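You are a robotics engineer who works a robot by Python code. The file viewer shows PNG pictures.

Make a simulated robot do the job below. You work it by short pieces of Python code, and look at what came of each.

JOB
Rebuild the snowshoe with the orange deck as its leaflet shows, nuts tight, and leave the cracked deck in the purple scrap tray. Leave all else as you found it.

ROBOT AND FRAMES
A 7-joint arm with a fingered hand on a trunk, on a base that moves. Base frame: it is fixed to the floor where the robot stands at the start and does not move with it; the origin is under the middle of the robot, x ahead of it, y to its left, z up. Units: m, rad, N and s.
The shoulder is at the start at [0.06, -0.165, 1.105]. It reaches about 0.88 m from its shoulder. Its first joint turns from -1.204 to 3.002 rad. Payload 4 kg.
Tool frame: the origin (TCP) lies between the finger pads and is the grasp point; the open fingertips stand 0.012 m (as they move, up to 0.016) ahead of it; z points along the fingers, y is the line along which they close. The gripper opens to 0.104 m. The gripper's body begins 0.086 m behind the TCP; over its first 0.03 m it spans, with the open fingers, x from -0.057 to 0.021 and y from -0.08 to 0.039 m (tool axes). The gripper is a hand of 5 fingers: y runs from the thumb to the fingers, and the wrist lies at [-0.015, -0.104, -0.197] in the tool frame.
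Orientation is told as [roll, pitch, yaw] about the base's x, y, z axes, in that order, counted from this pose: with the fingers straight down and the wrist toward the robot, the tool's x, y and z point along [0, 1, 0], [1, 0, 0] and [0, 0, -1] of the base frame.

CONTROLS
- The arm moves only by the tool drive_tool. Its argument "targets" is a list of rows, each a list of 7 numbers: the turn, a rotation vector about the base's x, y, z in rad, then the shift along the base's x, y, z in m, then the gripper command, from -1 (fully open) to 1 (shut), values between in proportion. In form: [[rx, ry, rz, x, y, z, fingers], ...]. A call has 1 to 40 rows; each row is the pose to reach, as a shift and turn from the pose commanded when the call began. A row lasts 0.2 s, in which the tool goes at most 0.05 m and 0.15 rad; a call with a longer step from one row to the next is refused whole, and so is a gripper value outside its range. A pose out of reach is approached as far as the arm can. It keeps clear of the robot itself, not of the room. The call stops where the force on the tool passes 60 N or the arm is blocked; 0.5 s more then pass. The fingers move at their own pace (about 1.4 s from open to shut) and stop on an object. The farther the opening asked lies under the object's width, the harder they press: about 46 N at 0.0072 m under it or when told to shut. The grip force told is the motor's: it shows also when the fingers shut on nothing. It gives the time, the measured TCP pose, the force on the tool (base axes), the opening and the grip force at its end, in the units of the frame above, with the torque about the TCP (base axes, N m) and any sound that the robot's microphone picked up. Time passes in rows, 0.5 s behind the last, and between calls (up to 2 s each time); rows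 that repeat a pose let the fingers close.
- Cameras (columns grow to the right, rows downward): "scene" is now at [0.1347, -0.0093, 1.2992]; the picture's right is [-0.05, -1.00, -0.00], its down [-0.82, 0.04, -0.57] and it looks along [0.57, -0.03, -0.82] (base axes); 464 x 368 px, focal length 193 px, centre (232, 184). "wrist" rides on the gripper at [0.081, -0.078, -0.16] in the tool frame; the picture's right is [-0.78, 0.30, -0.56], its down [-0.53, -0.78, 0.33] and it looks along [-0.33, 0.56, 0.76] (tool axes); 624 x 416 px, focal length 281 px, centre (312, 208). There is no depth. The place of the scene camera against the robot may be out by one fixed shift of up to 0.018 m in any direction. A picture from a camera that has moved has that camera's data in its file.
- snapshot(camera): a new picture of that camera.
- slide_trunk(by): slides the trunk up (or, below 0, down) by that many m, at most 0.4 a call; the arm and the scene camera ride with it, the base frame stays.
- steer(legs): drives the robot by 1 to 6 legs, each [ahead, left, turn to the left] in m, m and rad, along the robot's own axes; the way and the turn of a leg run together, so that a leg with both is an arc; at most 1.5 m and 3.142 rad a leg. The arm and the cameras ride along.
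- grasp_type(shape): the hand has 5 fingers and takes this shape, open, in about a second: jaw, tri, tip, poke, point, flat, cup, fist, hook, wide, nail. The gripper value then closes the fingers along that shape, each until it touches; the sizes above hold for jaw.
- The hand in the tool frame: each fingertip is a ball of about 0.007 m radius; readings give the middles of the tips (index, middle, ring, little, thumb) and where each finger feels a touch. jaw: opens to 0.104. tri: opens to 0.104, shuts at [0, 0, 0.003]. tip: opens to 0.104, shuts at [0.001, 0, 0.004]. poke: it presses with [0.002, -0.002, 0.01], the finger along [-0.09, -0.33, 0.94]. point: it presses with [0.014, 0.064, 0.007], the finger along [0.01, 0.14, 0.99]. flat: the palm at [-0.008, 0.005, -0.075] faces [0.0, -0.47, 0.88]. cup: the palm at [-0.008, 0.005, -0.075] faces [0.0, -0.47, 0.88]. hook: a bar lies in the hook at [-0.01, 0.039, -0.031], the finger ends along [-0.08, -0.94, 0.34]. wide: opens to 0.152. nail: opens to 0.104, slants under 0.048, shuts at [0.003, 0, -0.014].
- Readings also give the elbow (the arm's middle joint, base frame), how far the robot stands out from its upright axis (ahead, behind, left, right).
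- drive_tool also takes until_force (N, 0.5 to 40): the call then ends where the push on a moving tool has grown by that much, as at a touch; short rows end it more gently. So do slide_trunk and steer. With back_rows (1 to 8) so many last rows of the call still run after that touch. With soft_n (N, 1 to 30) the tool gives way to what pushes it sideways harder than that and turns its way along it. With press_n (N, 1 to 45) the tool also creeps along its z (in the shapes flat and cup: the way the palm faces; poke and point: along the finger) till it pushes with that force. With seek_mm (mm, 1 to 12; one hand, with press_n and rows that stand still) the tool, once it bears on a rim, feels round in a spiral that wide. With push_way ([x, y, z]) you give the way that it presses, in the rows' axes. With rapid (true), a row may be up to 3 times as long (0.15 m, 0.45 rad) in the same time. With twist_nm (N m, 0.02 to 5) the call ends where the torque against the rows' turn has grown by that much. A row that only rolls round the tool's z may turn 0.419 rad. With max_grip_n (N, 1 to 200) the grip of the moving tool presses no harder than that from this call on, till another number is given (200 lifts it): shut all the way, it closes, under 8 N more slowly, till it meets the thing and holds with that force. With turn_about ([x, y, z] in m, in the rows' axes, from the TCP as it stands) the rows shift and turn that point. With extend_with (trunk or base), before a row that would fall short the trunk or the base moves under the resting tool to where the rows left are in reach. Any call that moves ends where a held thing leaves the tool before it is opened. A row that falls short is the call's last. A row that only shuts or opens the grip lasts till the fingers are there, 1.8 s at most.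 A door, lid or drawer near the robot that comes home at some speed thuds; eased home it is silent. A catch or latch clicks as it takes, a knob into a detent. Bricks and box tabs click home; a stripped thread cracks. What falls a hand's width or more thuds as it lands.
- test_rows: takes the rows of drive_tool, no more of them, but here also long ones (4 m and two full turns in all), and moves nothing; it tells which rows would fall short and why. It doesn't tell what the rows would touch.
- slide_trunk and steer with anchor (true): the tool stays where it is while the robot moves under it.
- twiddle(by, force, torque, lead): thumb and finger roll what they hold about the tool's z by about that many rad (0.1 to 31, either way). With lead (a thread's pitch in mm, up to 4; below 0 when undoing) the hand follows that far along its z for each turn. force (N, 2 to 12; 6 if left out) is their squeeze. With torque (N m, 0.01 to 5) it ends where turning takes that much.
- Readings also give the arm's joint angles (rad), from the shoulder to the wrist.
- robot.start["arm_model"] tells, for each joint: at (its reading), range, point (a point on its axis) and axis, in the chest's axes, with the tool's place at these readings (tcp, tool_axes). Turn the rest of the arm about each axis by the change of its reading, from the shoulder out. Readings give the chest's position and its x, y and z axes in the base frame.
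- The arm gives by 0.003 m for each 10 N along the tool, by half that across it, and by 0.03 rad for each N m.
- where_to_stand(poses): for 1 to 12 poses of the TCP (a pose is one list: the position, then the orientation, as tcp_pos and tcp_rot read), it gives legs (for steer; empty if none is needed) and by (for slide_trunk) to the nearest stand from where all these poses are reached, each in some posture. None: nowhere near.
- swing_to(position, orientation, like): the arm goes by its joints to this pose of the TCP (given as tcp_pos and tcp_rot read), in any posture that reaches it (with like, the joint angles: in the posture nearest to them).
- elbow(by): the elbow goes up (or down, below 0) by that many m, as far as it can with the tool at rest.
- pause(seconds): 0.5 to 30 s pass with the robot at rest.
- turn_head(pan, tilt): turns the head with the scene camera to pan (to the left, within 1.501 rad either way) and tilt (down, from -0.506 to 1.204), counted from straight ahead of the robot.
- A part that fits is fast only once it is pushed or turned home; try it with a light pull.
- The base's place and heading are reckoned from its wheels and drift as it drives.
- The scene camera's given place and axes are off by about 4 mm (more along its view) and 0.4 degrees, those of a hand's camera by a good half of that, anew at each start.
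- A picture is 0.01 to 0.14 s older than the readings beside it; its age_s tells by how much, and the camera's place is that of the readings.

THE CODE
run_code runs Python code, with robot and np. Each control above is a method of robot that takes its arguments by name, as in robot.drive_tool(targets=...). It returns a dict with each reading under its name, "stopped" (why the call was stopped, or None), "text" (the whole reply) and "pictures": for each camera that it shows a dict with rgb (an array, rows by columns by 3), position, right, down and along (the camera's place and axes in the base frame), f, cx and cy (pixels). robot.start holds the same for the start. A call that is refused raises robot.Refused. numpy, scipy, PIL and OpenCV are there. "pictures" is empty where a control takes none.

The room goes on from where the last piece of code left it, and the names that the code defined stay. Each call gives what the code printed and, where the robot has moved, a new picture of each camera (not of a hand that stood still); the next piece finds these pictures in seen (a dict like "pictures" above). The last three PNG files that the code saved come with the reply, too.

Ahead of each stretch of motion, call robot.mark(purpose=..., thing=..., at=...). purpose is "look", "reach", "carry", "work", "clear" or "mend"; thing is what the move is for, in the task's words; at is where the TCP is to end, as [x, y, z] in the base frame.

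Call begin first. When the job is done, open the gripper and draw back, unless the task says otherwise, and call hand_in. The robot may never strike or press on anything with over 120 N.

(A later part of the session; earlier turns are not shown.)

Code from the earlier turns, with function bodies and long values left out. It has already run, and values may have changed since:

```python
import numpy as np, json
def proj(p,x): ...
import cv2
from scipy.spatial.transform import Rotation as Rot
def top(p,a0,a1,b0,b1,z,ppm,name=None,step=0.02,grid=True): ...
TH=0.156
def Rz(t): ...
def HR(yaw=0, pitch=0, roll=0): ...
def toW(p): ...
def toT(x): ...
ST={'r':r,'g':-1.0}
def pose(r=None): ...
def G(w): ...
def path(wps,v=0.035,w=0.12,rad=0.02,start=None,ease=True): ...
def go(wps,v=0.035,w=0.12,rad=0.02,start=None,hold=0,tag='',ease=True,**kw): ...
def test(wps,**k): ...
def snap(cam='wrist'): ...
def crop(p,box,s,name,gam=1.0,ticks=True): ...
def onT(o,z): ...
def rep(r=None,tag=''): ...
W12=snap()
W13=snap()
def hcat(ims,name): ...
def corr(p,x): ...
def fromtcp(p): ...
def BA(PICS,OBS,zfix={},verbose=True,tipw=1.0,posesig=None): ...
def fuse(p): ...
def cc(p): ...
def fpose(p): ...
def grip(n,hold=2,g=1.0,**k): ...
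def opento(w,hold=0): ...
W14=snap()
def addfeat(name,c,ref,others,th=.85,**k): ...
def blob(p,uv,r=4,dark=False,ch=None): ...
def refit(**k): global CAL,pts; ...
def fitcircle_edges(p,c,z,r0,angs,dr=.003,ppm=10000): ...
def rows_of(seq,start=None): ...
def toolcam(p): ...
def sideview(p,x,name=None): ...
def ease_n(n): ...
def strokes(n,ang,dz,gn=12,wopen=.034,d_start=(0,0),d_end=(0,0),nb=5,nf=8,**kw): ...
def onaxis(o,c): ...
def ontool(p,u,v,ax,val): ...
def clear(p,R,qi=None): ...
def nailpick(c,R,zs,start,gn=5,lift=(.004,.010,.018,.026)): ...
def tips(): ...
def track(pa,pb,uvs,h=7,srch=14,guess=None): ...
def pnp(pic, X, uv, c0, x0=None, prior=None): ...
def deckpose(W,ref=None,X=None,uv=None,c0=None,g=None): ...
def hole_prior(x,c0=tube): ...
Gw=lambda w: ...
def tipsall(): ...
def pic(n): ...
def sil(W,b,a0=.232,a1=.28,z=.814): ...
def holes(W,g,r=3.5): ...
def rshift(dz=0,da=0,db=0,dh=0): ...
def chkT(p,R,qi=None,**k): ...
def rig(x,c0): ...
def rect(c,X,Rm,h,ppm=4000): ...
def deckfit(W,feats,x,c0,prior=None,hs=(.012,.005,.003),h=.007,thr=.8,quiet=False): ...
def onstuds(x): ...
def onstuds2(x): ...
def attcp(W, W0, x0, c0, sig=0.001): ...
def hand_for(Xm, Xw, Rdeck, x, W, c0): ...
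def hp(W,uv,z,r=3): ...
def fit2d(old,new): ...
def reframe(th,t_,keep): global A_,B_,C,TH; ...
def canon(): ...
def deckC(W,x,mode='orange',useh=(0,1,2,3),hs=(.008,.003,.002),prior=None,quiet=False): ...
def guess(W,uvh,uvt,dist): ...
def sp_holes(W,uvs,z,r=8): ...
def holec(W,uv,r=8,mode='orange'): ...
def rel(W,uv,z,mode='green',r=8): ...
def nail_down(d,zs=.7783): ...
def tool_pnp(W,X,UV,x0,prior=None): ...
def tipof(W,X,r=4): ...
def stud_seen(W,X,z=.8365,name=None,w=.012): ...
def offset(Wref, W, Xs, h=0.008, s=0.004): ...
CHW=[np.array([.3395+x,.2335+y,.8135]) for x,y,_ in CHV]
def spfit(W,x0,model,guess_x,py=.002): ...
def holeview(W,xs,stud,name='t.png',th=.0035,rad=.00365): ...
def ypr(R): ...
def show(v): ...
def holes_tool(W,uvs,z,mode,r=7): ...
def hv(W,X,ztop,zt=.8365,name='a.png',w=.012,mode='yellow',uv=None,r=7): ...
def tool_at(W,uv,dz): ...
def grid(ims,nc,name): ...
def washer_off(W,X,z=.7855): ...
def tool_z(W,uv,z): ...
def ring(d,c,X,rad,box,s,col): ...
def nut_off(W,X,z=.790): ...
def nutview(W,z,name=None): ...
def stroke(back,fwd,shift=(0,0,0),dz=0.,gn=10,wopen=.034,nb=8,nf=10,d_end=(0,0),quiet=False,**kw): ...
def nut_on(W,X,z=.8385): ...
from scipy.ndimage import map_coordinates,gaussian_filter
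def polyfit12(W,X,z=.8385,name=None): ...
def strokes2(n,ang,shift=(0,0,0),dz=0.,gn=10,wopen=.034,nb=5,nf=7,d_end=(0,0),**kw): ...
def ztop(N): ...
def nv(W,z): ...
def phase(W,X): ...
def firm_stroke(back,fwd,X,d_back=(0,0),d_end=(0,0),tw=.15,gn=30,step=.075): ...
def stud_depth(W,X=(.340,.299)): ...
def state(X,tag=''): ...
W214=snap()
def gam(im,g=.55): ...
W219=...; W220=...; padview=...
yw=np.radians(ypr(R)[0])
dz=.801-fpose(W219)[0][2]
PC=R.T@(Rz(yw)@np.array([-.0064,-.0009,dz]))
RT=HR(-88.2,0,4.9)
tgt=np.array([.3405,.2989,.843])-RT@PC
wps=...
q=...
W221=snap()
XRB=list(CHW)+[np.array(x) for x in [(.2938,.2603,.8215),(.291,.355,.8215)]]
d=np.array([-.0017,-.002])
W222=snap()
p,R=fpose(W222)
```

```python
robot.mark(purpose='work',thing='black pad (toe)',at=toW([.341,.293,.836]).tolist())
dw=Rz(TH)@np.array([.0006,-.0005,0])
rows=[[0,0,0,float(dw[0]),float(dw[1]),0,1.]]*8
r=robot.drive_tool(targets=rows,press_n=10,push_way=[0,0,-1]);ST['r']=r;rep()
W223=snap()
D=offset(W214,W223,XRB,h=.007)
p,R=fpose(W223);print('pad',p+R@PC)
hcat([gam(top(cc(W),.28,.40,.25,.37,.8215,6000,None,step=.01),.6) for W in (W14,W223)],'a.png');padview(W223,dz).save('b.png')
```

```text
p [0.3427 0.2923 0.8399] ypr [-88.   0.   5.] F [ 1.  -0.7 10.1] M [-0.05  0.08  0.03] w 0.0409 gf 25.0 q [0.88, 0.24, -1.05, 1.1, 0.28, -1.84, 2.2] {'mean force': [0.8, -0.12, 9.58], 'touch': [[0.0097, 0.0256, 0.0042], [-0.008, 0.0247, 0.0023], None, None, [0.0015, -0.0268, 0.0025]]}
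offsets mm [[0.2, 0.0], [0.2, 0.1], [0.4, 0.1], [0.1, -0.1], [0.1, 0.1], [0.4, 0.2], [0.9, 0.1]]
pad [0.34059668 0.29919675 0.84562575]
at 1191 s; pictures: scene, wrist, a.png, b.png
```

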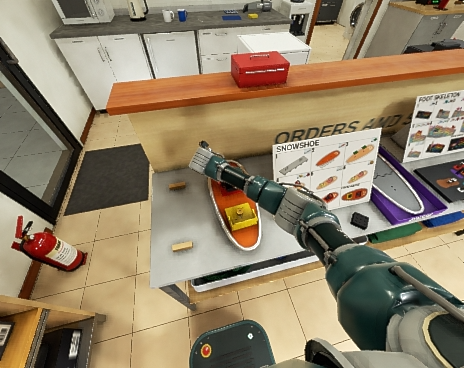

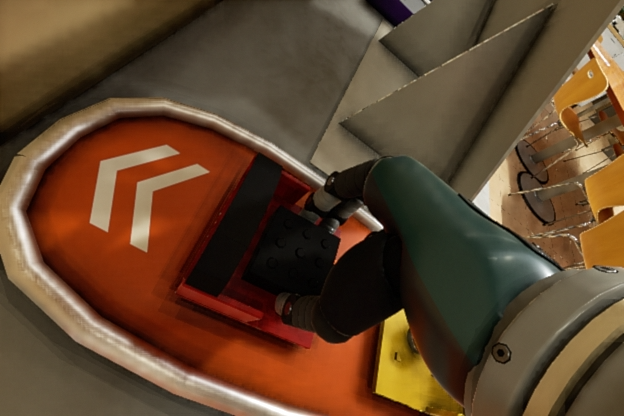

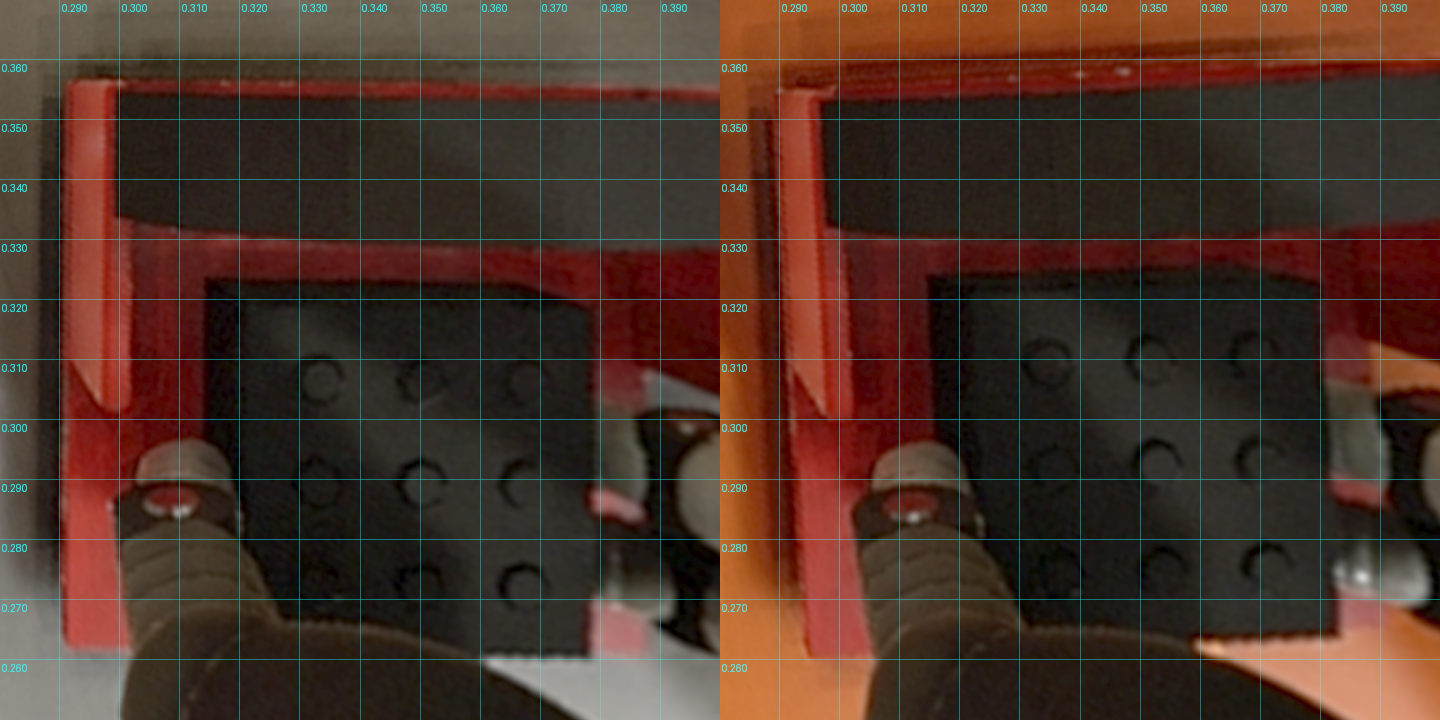

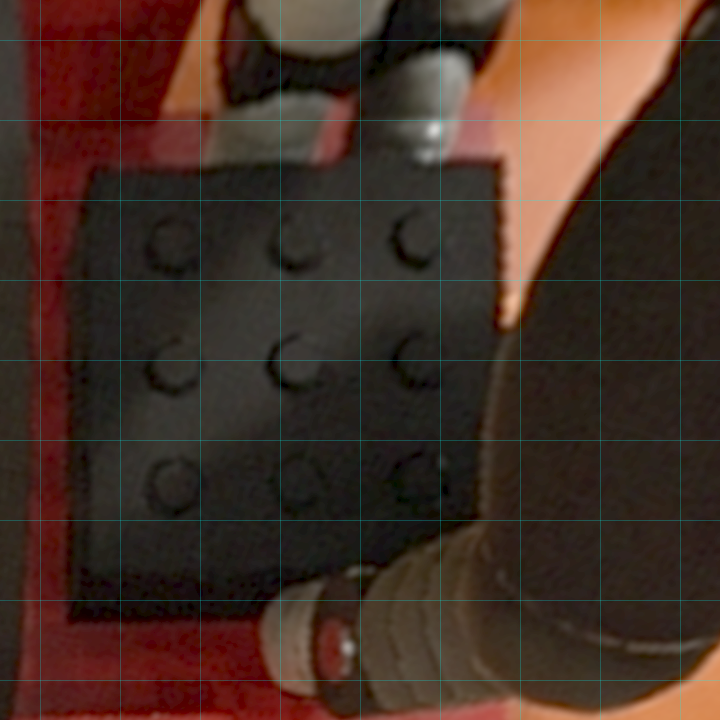

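```python
dw=Rz(TH)@np.array([0,-.0013,0])
r=robot.drive_tool(targets=[[0,0,0,0,0,.002,1.],[0,0,0,float(dw[0]*.5),float(dw[1]*.5),.003,1.],[0,0,0,float(dw[0]),float(dw[1]),.003,1.]]);ST['r']=r;rep()
r=robot.drive_tool(targets=[[0,0,0,0,0,0,1.]]*8,press_n=12,push_way=[0,0,-1]);ST['r']=r;rep()
W224=snap()
D=offset(W214,W224,XRB,h=.007)
p,R=fpose(W224);print('pad',p+R@PC)
hcat([gam(top(cc(W),.28,.40,.25,.37,.8215,6000,None,step=.01),.6) for W in (W14,W224)],'a.png');padview(W224,dz).save('b.png')
```

```text
p [0.3412 0.2921 0.8388] ypr [-87.9   0.    5. ] F [0.8 2.8 4.3] M [-0.06  0.06  0.04] w 0.0405 gf 24.7 q [0.88, 0.25, -1.05, 1.12, 0.28, -1.85, 2.2] {'touch': [[0.0089, 0.0252, 0.0046], [-0.0083, 0.0251, 0.0041], None, None, [0.0005, -0.0274, 0.0029]]}
 p [0.3419 0.2926 0.8386] ypr [-87.9  -0.1   5.1] F [ 0.2  3.7 12.3] M [0.01 0.12 0.1 ] w 0.0411 gf 25.2 q [0.88, 0.25, -1.05, 1.11, 0.28, -1.84, 2.2] {'mean force': [0.26, 3.29, 10.64], 'touch': [[0.009, 0.0245, 0.0039], [-0.0078, 0.0254, 0.003], None, None, [0.0011, -0.0277, 0.003]]}
offsets mm [[-1.2, -0.1], [-1.4, -0.1], [-1.4, -0.1], [-1.4, -0.4], [-1.5, -0.2], [-1.5, -0.1], [-0.5, 0.4]]
pad [0.33944596 0.29870453 0.84441917]
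at 1194 s; pictures: scene, wrist, a.png, b.png
```

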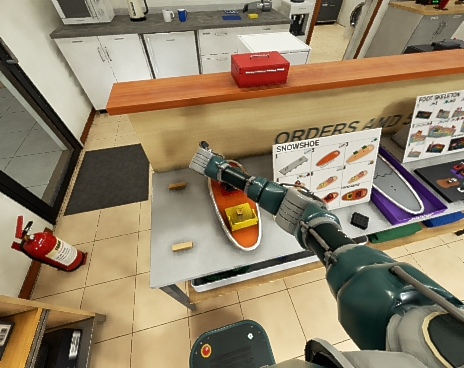

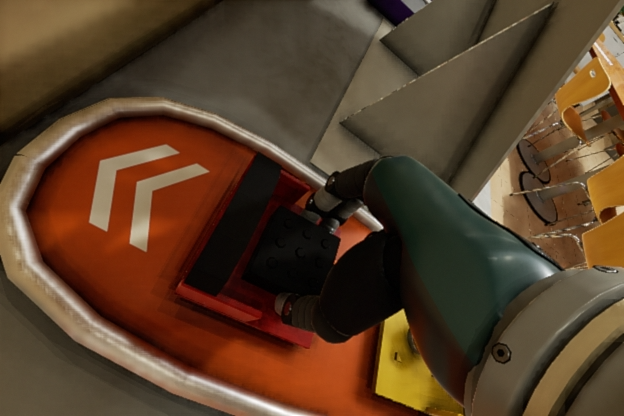

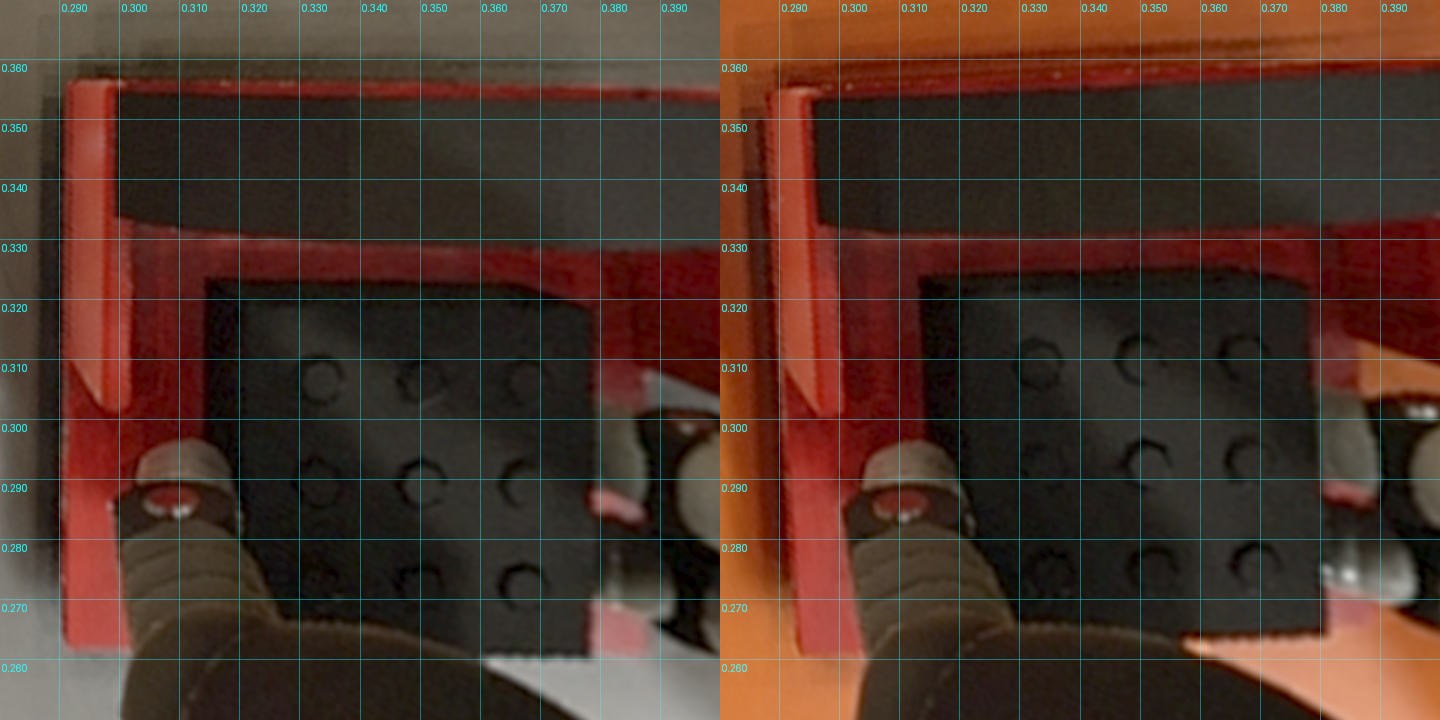

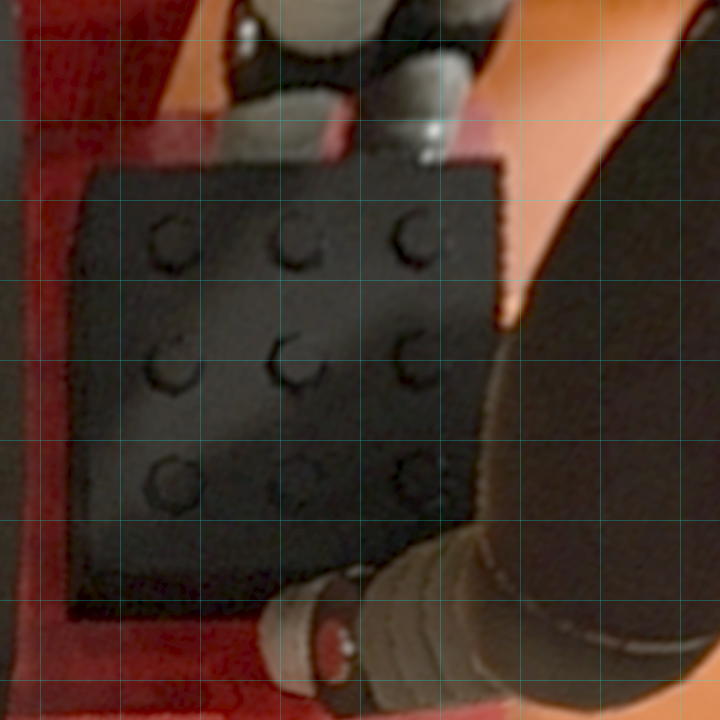

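```python
def pad_fit(W,x0,show=None):
    # edge fit of the pad's visible outline and knobs; x = a,b,z(bottom),rx,ry,rz
    c=cc(W);img=np.asarray(W['rgb']).astype(float);g=np.sqrt(img[...,0]+4)
    g=cv2.resize(g,None,fx=4,fy=4,interpolation=cv2.INTER_CUBIC);gy,gx=np.gradient(gaussian_filter(g,2))
    h=.0253;H=.0215
    def edges(x):
        Rm=Rot.from_rotvec(x[3:]).as_matrix();T=lambda v:toW(np.array(x[:3])+Rm@np.array(v))
        return [(proj(c,T(a)),proj(c,T(b))) for a,b in EDG(h,H)]
    def sc(x):
        s=0
        for a,b in edges(x):
            t=np.linspace(0,1,30)[:,None];P=(a+(b-a)*t)*4-.5;n=np.array([-(b-a)[1],(b-a)[0]]);n/=np.linalg.norm(n)
            s+=np.abs(map_coordinates(gx,[P[:,1],P[:,0]],order=1)*n[0]+map_coordinates(gy,[P[:,1],P[:,0]],order=1)*n[1]).mean()
        return -s
    from scipy.optimize import minimize
    return edges,sc
for W,P in ((W14,[(.379,.3183),(.378,.2603),(.3143,.3235),(.2912,.2615),-.5]),(W224,[(.3778,.3222),(.381,.2643),(.3133,.3238),(.293,.2602),2.5])):
    c=cc(W);cp=toT(c['position']);Q=Rz(np.radians(P[4]))[:2,:2].T;o=np.array(P[3]);out=[]
    for X,z in zip(P[:3],(.843,.843,.8215)):
        X3=np.r_[X,.8215];Y=cp+(X3-cp)*(z-cp[2])/(.8215-cp[2]);out.append((Q@(Y[:2]-o)*1000).round(1).tolist())
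    print(cp.round(3),out)
hcat([crop(W,(225,190,355,320),6,None,gam=.45) for W in (W14,W224)],'a.png')
```

```text
[0.262 0.358 1.006] [[73.6, 62.1], [73.1, 10.8], [22.6, 62.2]]
[0.26  0.355 1.008] [[74.0, 62.7], [74.6, 11.4], [23.1, 62.7]]
at 1194 s; pictures: a.png
```

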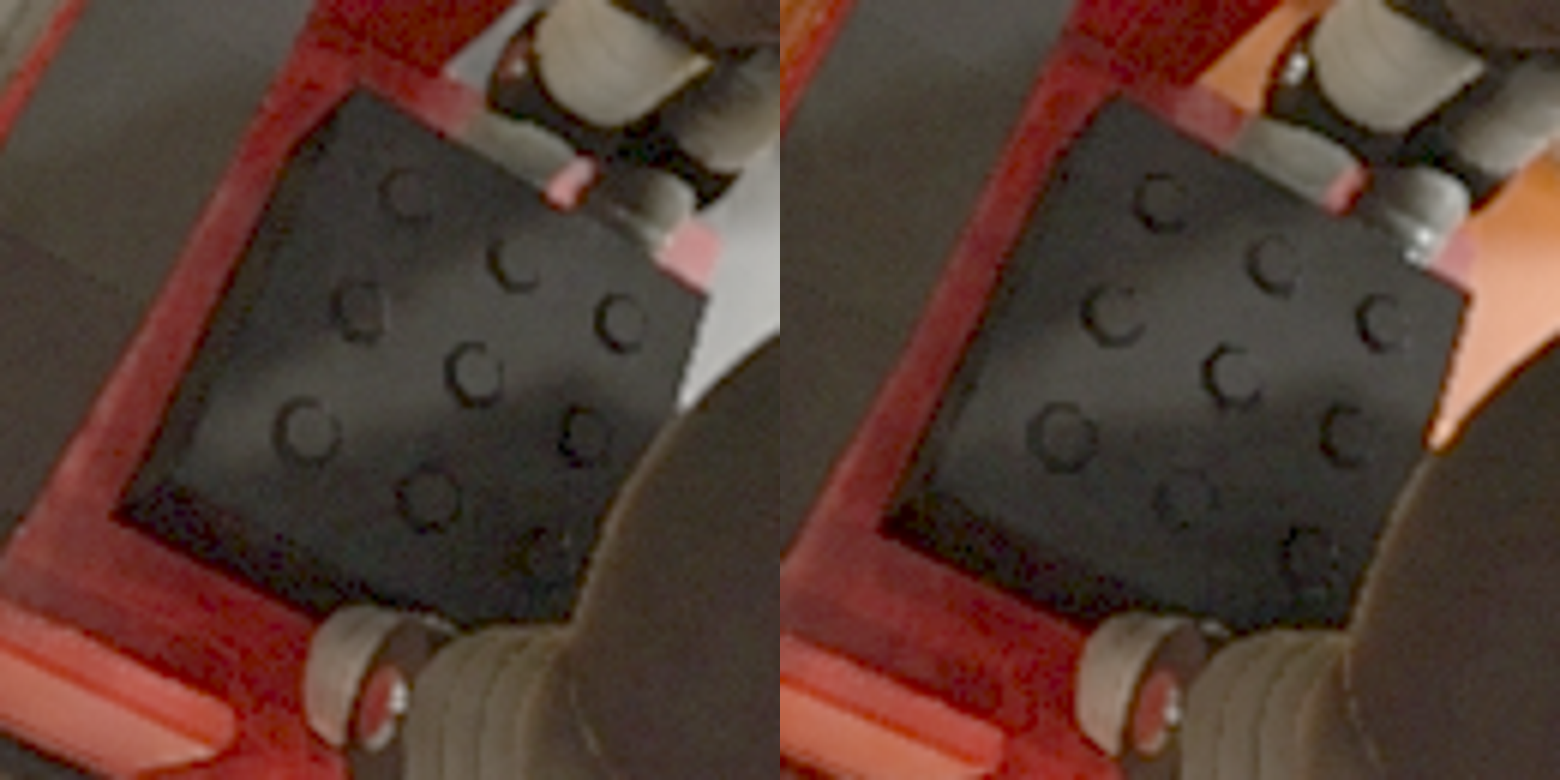

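```python
dw=Rz(TH)@np.array([0,.0007,0])
r=robot.drive_tool(targets=[[0,0,0,float(dw[0]),float(dw[1]),0,1.]]*8,press_n=25,push_way=[0,0,-1],max_grip_n=42);ST['r']=r;rep();print(r['text'][-400:])
W225=snap()
hcat([gam(top(cc(W),.28,.40,.25,.37,.8215,6000,None,step=.01),.6) for W in (W224,W225)],'a.png');padview(W225,dz).save('b.png')
```

```text
p [0.3402 0.2946 0.8381] ypr [-88.    0.1   5.4] F [ 0.4 -0.2 24. ] M [-0.09  0.08  0.07] w 0.0376 gf 41.5 q [0.88, 0.24, -1.05, 1.09, 0.27, -1.83, 2.2] {'mean force': [0.73, 1.4, 23.96], 'touch': [[0.0093, 0.0255, 0.0042], [-0.0093, 0.0248, 0.0033], None, None, [0.0, -0.0269, 0.0023]]}
.271, -1.831, 2.201]
elbow: [0.8292, -0.289, 1.0658]
joints allow a turn about the tool's z of: [0.873, -2.094]
trunk travel left (down, up): [-0.766, 0.144]
robot x, y, heading: [0.6487, -0.64, 1.714]
stands out: [0.637, 0.24, 0.24, 0.312]
chest position: [0.6485, -0.6429, 1.2703]
chest axes: [[-0.1432, 0.9897, 0.0001], [-0.9897, -0.1432, 0.001], [0.001, 0.0, 1.0]]
head pan, tilt: [-0.248, 0.901]
at 1195 s; pictures: scene, wrist, a.png, b.png
```

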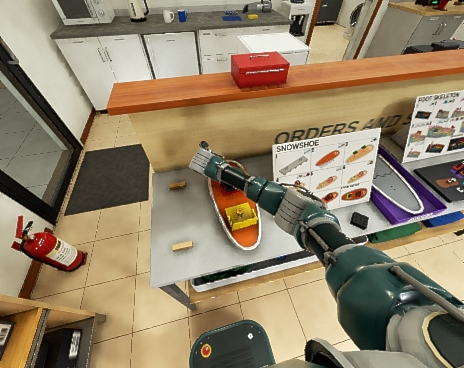

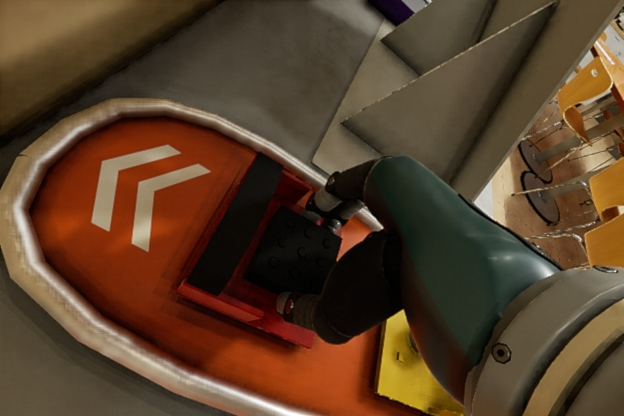

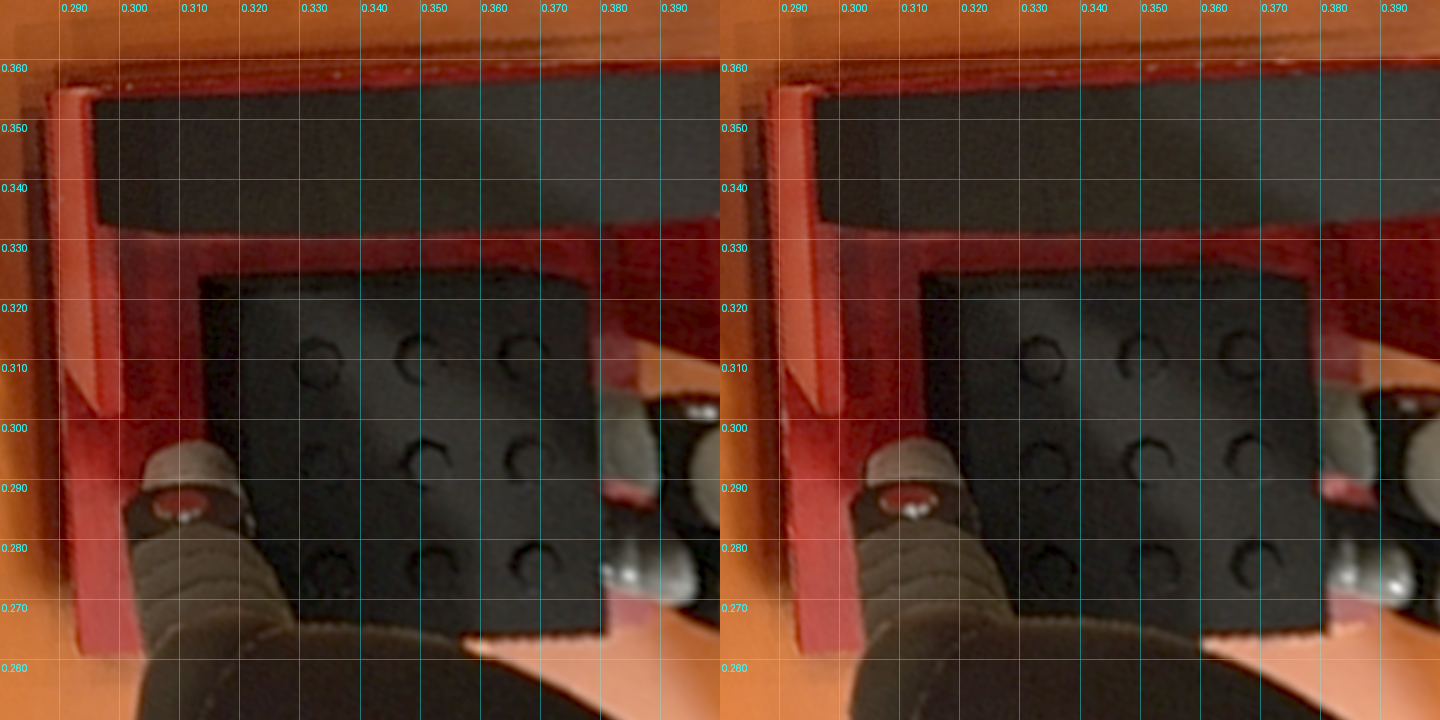

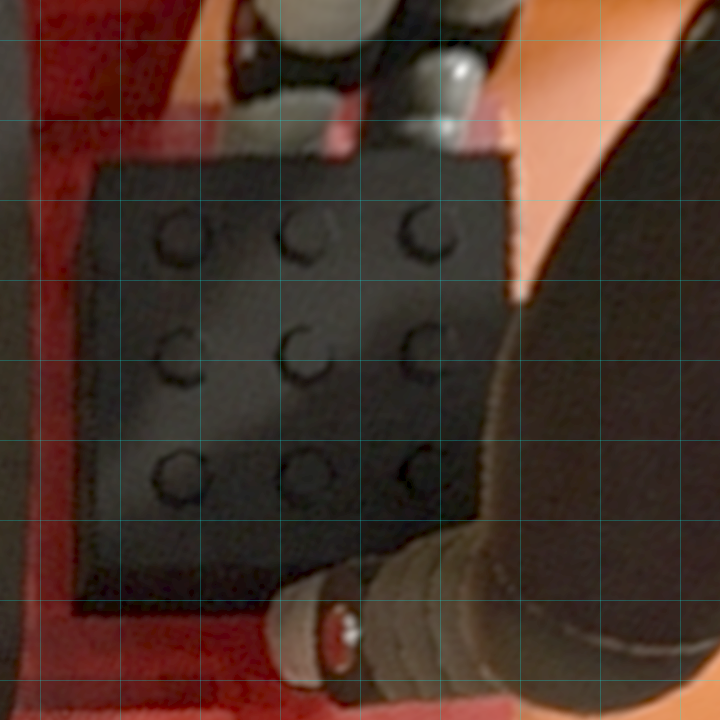

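```python
robot.mark(purpose='mend',thing='black pad (toe)',at=toW([.341,.292,.836]).tolist())
r=robot.drive_tool(targets=[[0,0,0,0,0,z,1.] for z in (.003,.006,.008,.0095,.0105,.0105)],max_grip_n=30);ST['r']=r;rep()
W226=snap()
D=offset(W214,W226,XRB,h=.007)
p,R=fpose(W226);print('pad',p+R@PC)
hcat([gam(top(cc(W),.28,.40,.25,.37,.8215,6000,None,step=.01),.6) for W in (W225,W226)],'a.png');padview(W226,dz).save('b.png')
```

```text
p [0.3419 0.2924 0.8368] ypr [-88.2   0.1   5. ] F [1.3 1.7 4.1] M [ 0.04 -0.01 -0.04] w 0.0381 gf 30.5 q [0.88, 0.24, -1.05, 1.1, 0.27, -1.85, 2.2] {'touch': [[0.009, 0.0242, 0.0036], [-0.0075, 0.025, 0.0042], None, None, [-0.0002, -0.0276, 0.0034]], 'heard': 'snap'}
offsets mm [[-1.0, -1.0], [-1.1, -1.0], [-1.1, -0.9], [-1.1, -1.2], [-1.2, -1.1], [-1.2, -0.9], [-0.4, -0.4]]
pad [0.33956425 0.29745884 0.84292555]
at 1197 s; pictures: scene, wrist, a.png, b.png
```

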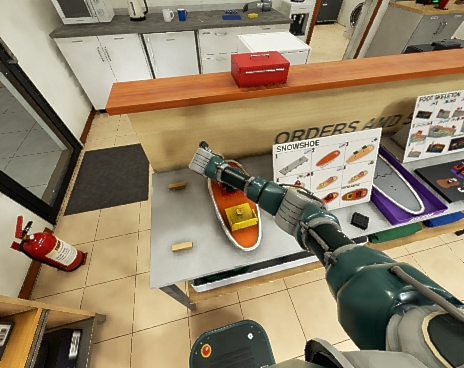

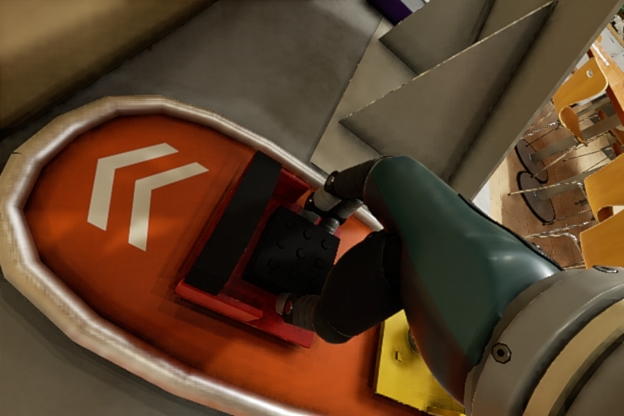

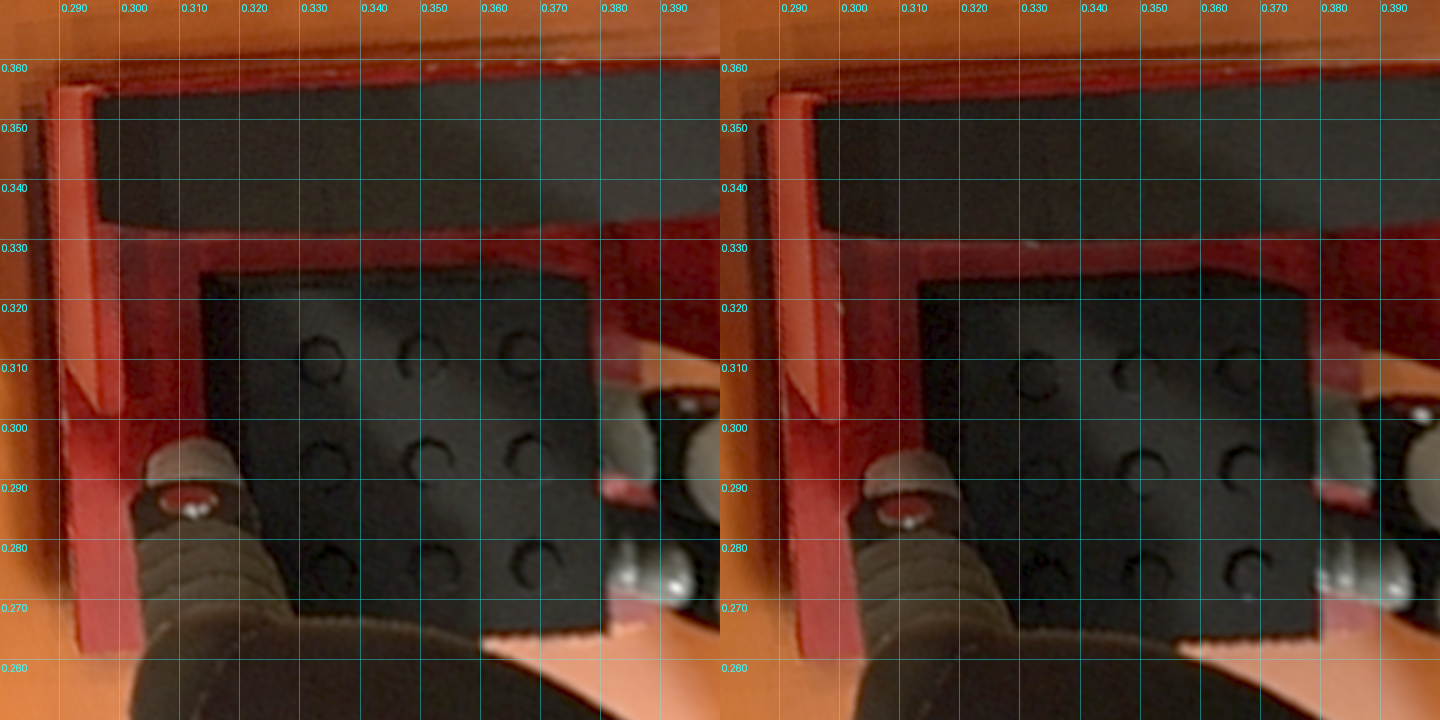

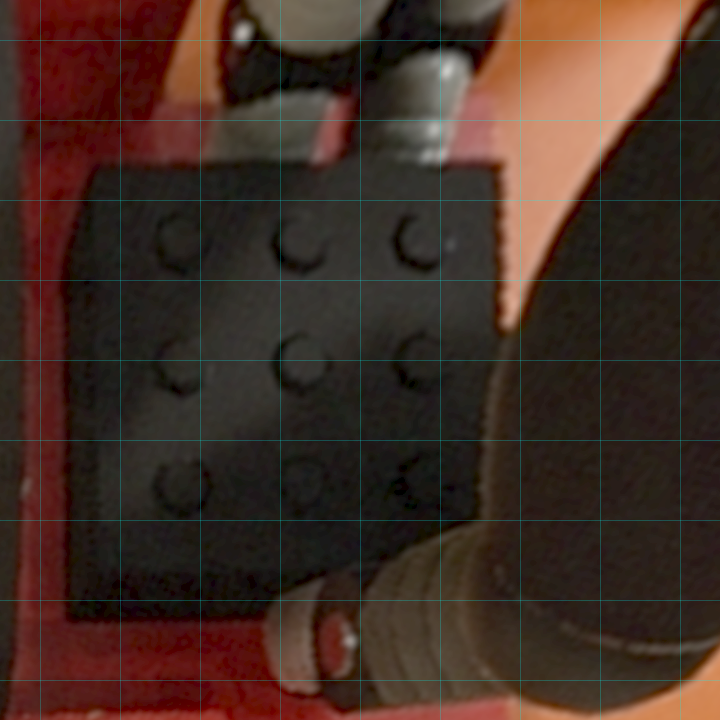

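```python
robot.mark(purpose='work',thing='black pad (toe)',at=toW([.341,.292,.837]).tolist())
dw=Rz(TH)@np.array([.0002,.0003,0])
r=robot.drive_tool(targets=[[0,0,0,float(dw[0]),float(dw[1]),z,1.] for z in np.arange(1,7)*.0006]+[[0,0,0,float(dw[0]),float(dw[1]),.0036,1.]]*2,until_force=6.5);ST['r']=r;rep()
r=robot.pause(seconds=.5);ST['r']=r;rep()
W227=snap()
hcat([gam(top(cc(W),.28,.40,.25,.37,.8215,6000,None,step=.01),.6) for W in (W226,W227)],'a.png')
```

```text
p [0.3415 0.2914 0.8383] ypr [-88.1   0.1   4.9] F [-0.5  3.4 -2.5] M [ 0.04 -0.04  0.03] w 0.0382 gf 29.9 q [0.87, 0.25, -1.05, 1.12, 0.27, -1.86, 2.2] {'mean force': [-0.78, 4.37, -2.43], 'touch': [[0.0094, 0.0239, 0.0033], [-0.0082, 0.0242, 0.0041], None, None, [0.0002, -0.0283, 0.0026]]}
 p [0.3415 0.2913 0.8383] ypr [-88.1   0.1   4.9] F [ 0.7  4.2 -1.8] M [ 0.03 -0.    0.04] w 0.0382 gf 29.9 q [0.87, 0.25, -1.05, 1.12, 0.27, -1.86, 2.2] {'mean force': [-0.96, 4.24, -2.77], 'touch': [[0.0083, 0.0244, 0.0036], [-0.0073, 0.024, 0.0039], None, None, [0.0, -0.0281, 0.0032]]}
at 1199 s; pictures: scene, wrist, a.png
```

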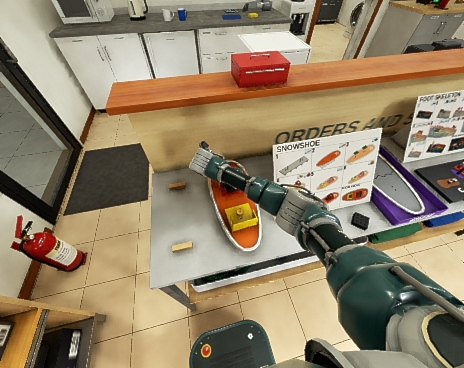

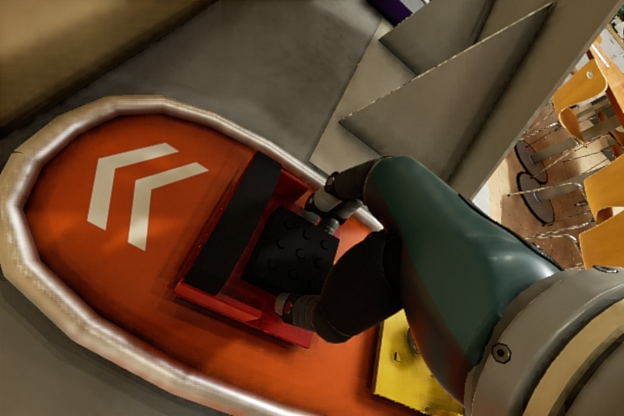

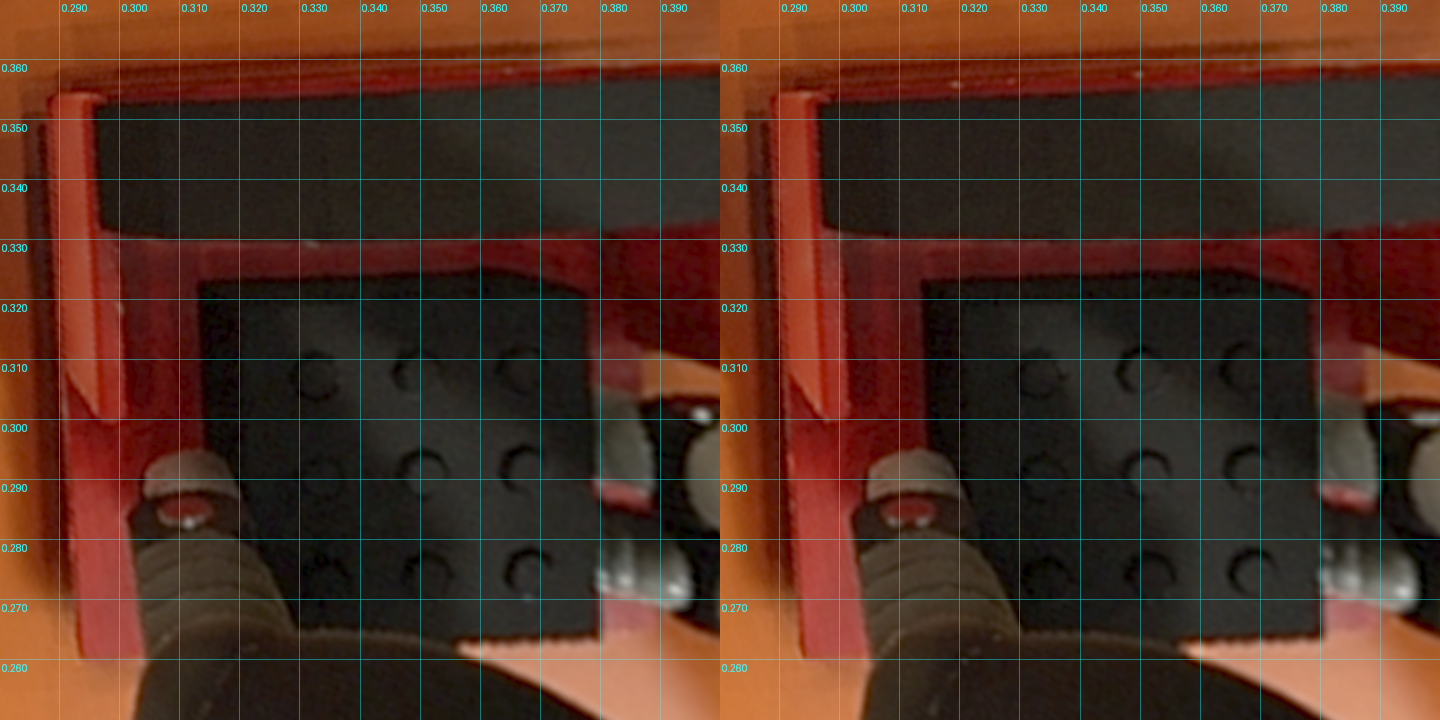

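```python
p,R=pose()
robot.mark(purpose='clear',thing='black pad (toe)',at=toW([p[0],p[1],.87]).tolist())
dw=Rz(TH)@np.array([0,.0008,0])
r=robot.drive_tool(targets=[[0,0,0,float(dw[0]),float(dw[1]),-.0008,G(.06)]]*4);ST['r']=r;ST['g']=G(.06);rep()
p,R=pose()
r=go([(p+[0,0,.012],R,None),([p[0],p[1]-.004,.872],R,G(.066))],v=.014,rad=.002)
W228=snap()
hcat([gam(top(cc(W),.28,.40,.25,.37,.8215,6000,None,step=.01),.6) for W in (W13,W228)],'a.png')
RP=HR(44.6,0,-9.8)
wps=[([.345,.24,.888],HR(-76,0,4),None),([.36,.15,.898],HR(-52,0,2),None),([.45,.06,.90],HR(-22,0,-1),None),([.70,.04,.88],HR(28,0,-8),None),([.7893,.0478,.845],RP,G(.068))]
q=np.array(ST['r']['joint angles'])
for s in path(wps,v=.036,w=.12)[::2]:
    c=clear(s[0],s[1],q);q=np.array(c['q']);print(s[0].round(3),ypr(s[1]),c)
print(clear([.7893,.0478,.794],RP,q),W12['r']['joint angles'])
test(wps+[([.7893,.0478,.794],RP,None)],v=.036,w=.12)
```

```text
p [0.3437 0.2906 0.8384] ypr [-88.2   0.2   4.8] F [-0.3 -0.9 -1.4] M [-0.01 -0.03 -0.02] w 0.0605 gf 0.0 q [0.88, 0.25, -1.05, 1.11, 0.27, -1.85, 2.2] {'mean force': [-0.35, 0.56, -0.15]}
 p [0.3441 0.2874 0.8709] ypr [-88.2   0.2   4.8] F [-0.4  0.8  0.9] M [-0.05  0.03  0.  ] w 0.0652 gf 0.0 q [0.89, 0.28, -1.02, 1.21, 0.28, -1.94, 2.18] {}
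[0.344 0.277 0.875] [-85.5   0.2   4.6] {'err': 0.0, 'leaf': 0.145, 'slab': 0.089, 'q': [0.88, 0.32, -1.03, 1.29, 0.3, -1.95, 2.16], 'm': 0.06}
[0.347 0.227 0.889] [-72.6   0.1   3.7] {'err': 0.0, 'leaf': 0.141, 'slab': 0.112, 'q': [0.89, 0.52, -1.19, 1.64, 0.43, -1.95, 2.16], 'm': 0.06}
[0.355 0.179 0.895] [-59.6   0.1   2.6] {'err': 0.0, 'leaf': 0.148, 'slab': 0.167, 'q': [0.85, 0.67, -1.24, 1.9, 0.42, -1.91, 2.07], 'm': 0.1}
[0.376 0.134 0.898] [-46.7   0.1   1.5] {'err': 0.0, 'leaf': 0.157, 'slab': 0.229, 'q': [0.81, 0.85, -1.29, 2.12, 0.4, -1.8, 1.96], 'm': 0.21}
[0.415 0.095 0.899] [-33.8   0.2   0.2] {'err': 0.0, 'leaf': 0.164, 'slab': 0.289, 'q': [0.77, 1.09, -1.33, 2.27, 0.35, -1.58, 1.81], 'm': 0.24}
[0.457 0.061 0.899] [-20.8   0.1  -1.2] {'err': 0.0, 'leaf': 0.181, 'slab': 0.342, 'q': [0.72, 1.35, -1.38, 2.36, 0.3, -1.27, 1.65], 'm': 0.16}
[0.52  0.054 0.894] [-8.   0.6 -2.9] {'err': 0.0, 'leaf': 0.185, 'slab': 0.361, 'q': [0.69, 1.57, -1.41, 2.27, 0.28, -0.85, 1.44], 'm': 0.24}
[0.585 0.049 0.889] [ 4.9  0.8 -4.8] {'err': 0.0, 'leaf': 0.187, 'slab': 0.367, 'q': [0.63, 1.71, -1.39, 2.11, 0.35, -0.44, 1.16], 'm': 0.4}
[0.649 0.044 0.884] [17.8  0.5 -6.6] {'err': 0.0, 'leaf': 0.186, 'slab': 0.371, 'q': [0.14, 1.79, -1.02, 1.89, 0.34, -0.03, 1.04], 'm': 0.62}
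[0.713 0.041 0.875] [30.4  0.  -8.3] {'err': 0.0, 'leaf': 0.179, 'slab': 0.373, 'q': [-0.04, 1.77, -0.89, 1.61, 0.1, 0.33, 1.08], 'm': 0.79}
[0.776 0.047 0.85 ] [42.2  0.  -9.5] {'err': 0.0, 'leaf': 0.156, 'slab': 0.374, 'q': [0.03, 1.57, -0.83, 1.21, -0.26, 0.7, 1.13], 'm': 1.0}
{'err': 0.0, 'leaf': 0.126, 'slab': 0.397, 'q': [0.15, 1.36, -0.85, 0.95, -0.41, 0.81, 1.09], 'm': 0.92} [-0.049, 1.288, -0.503, 0.946, 2.503, -0.84, -1.962]
every row is in reach
fingertips at the last pose, as now bent (base frame): [[1.139, -0.174, 0.789], [1.15, -0.16, 0.792], [1.191, -0.184, 0.853], [1.198, -0.177, 0.862], [1.209, -0.216, 0.792]]
at 1202 s; pictures: scene, wrist, a.png
```

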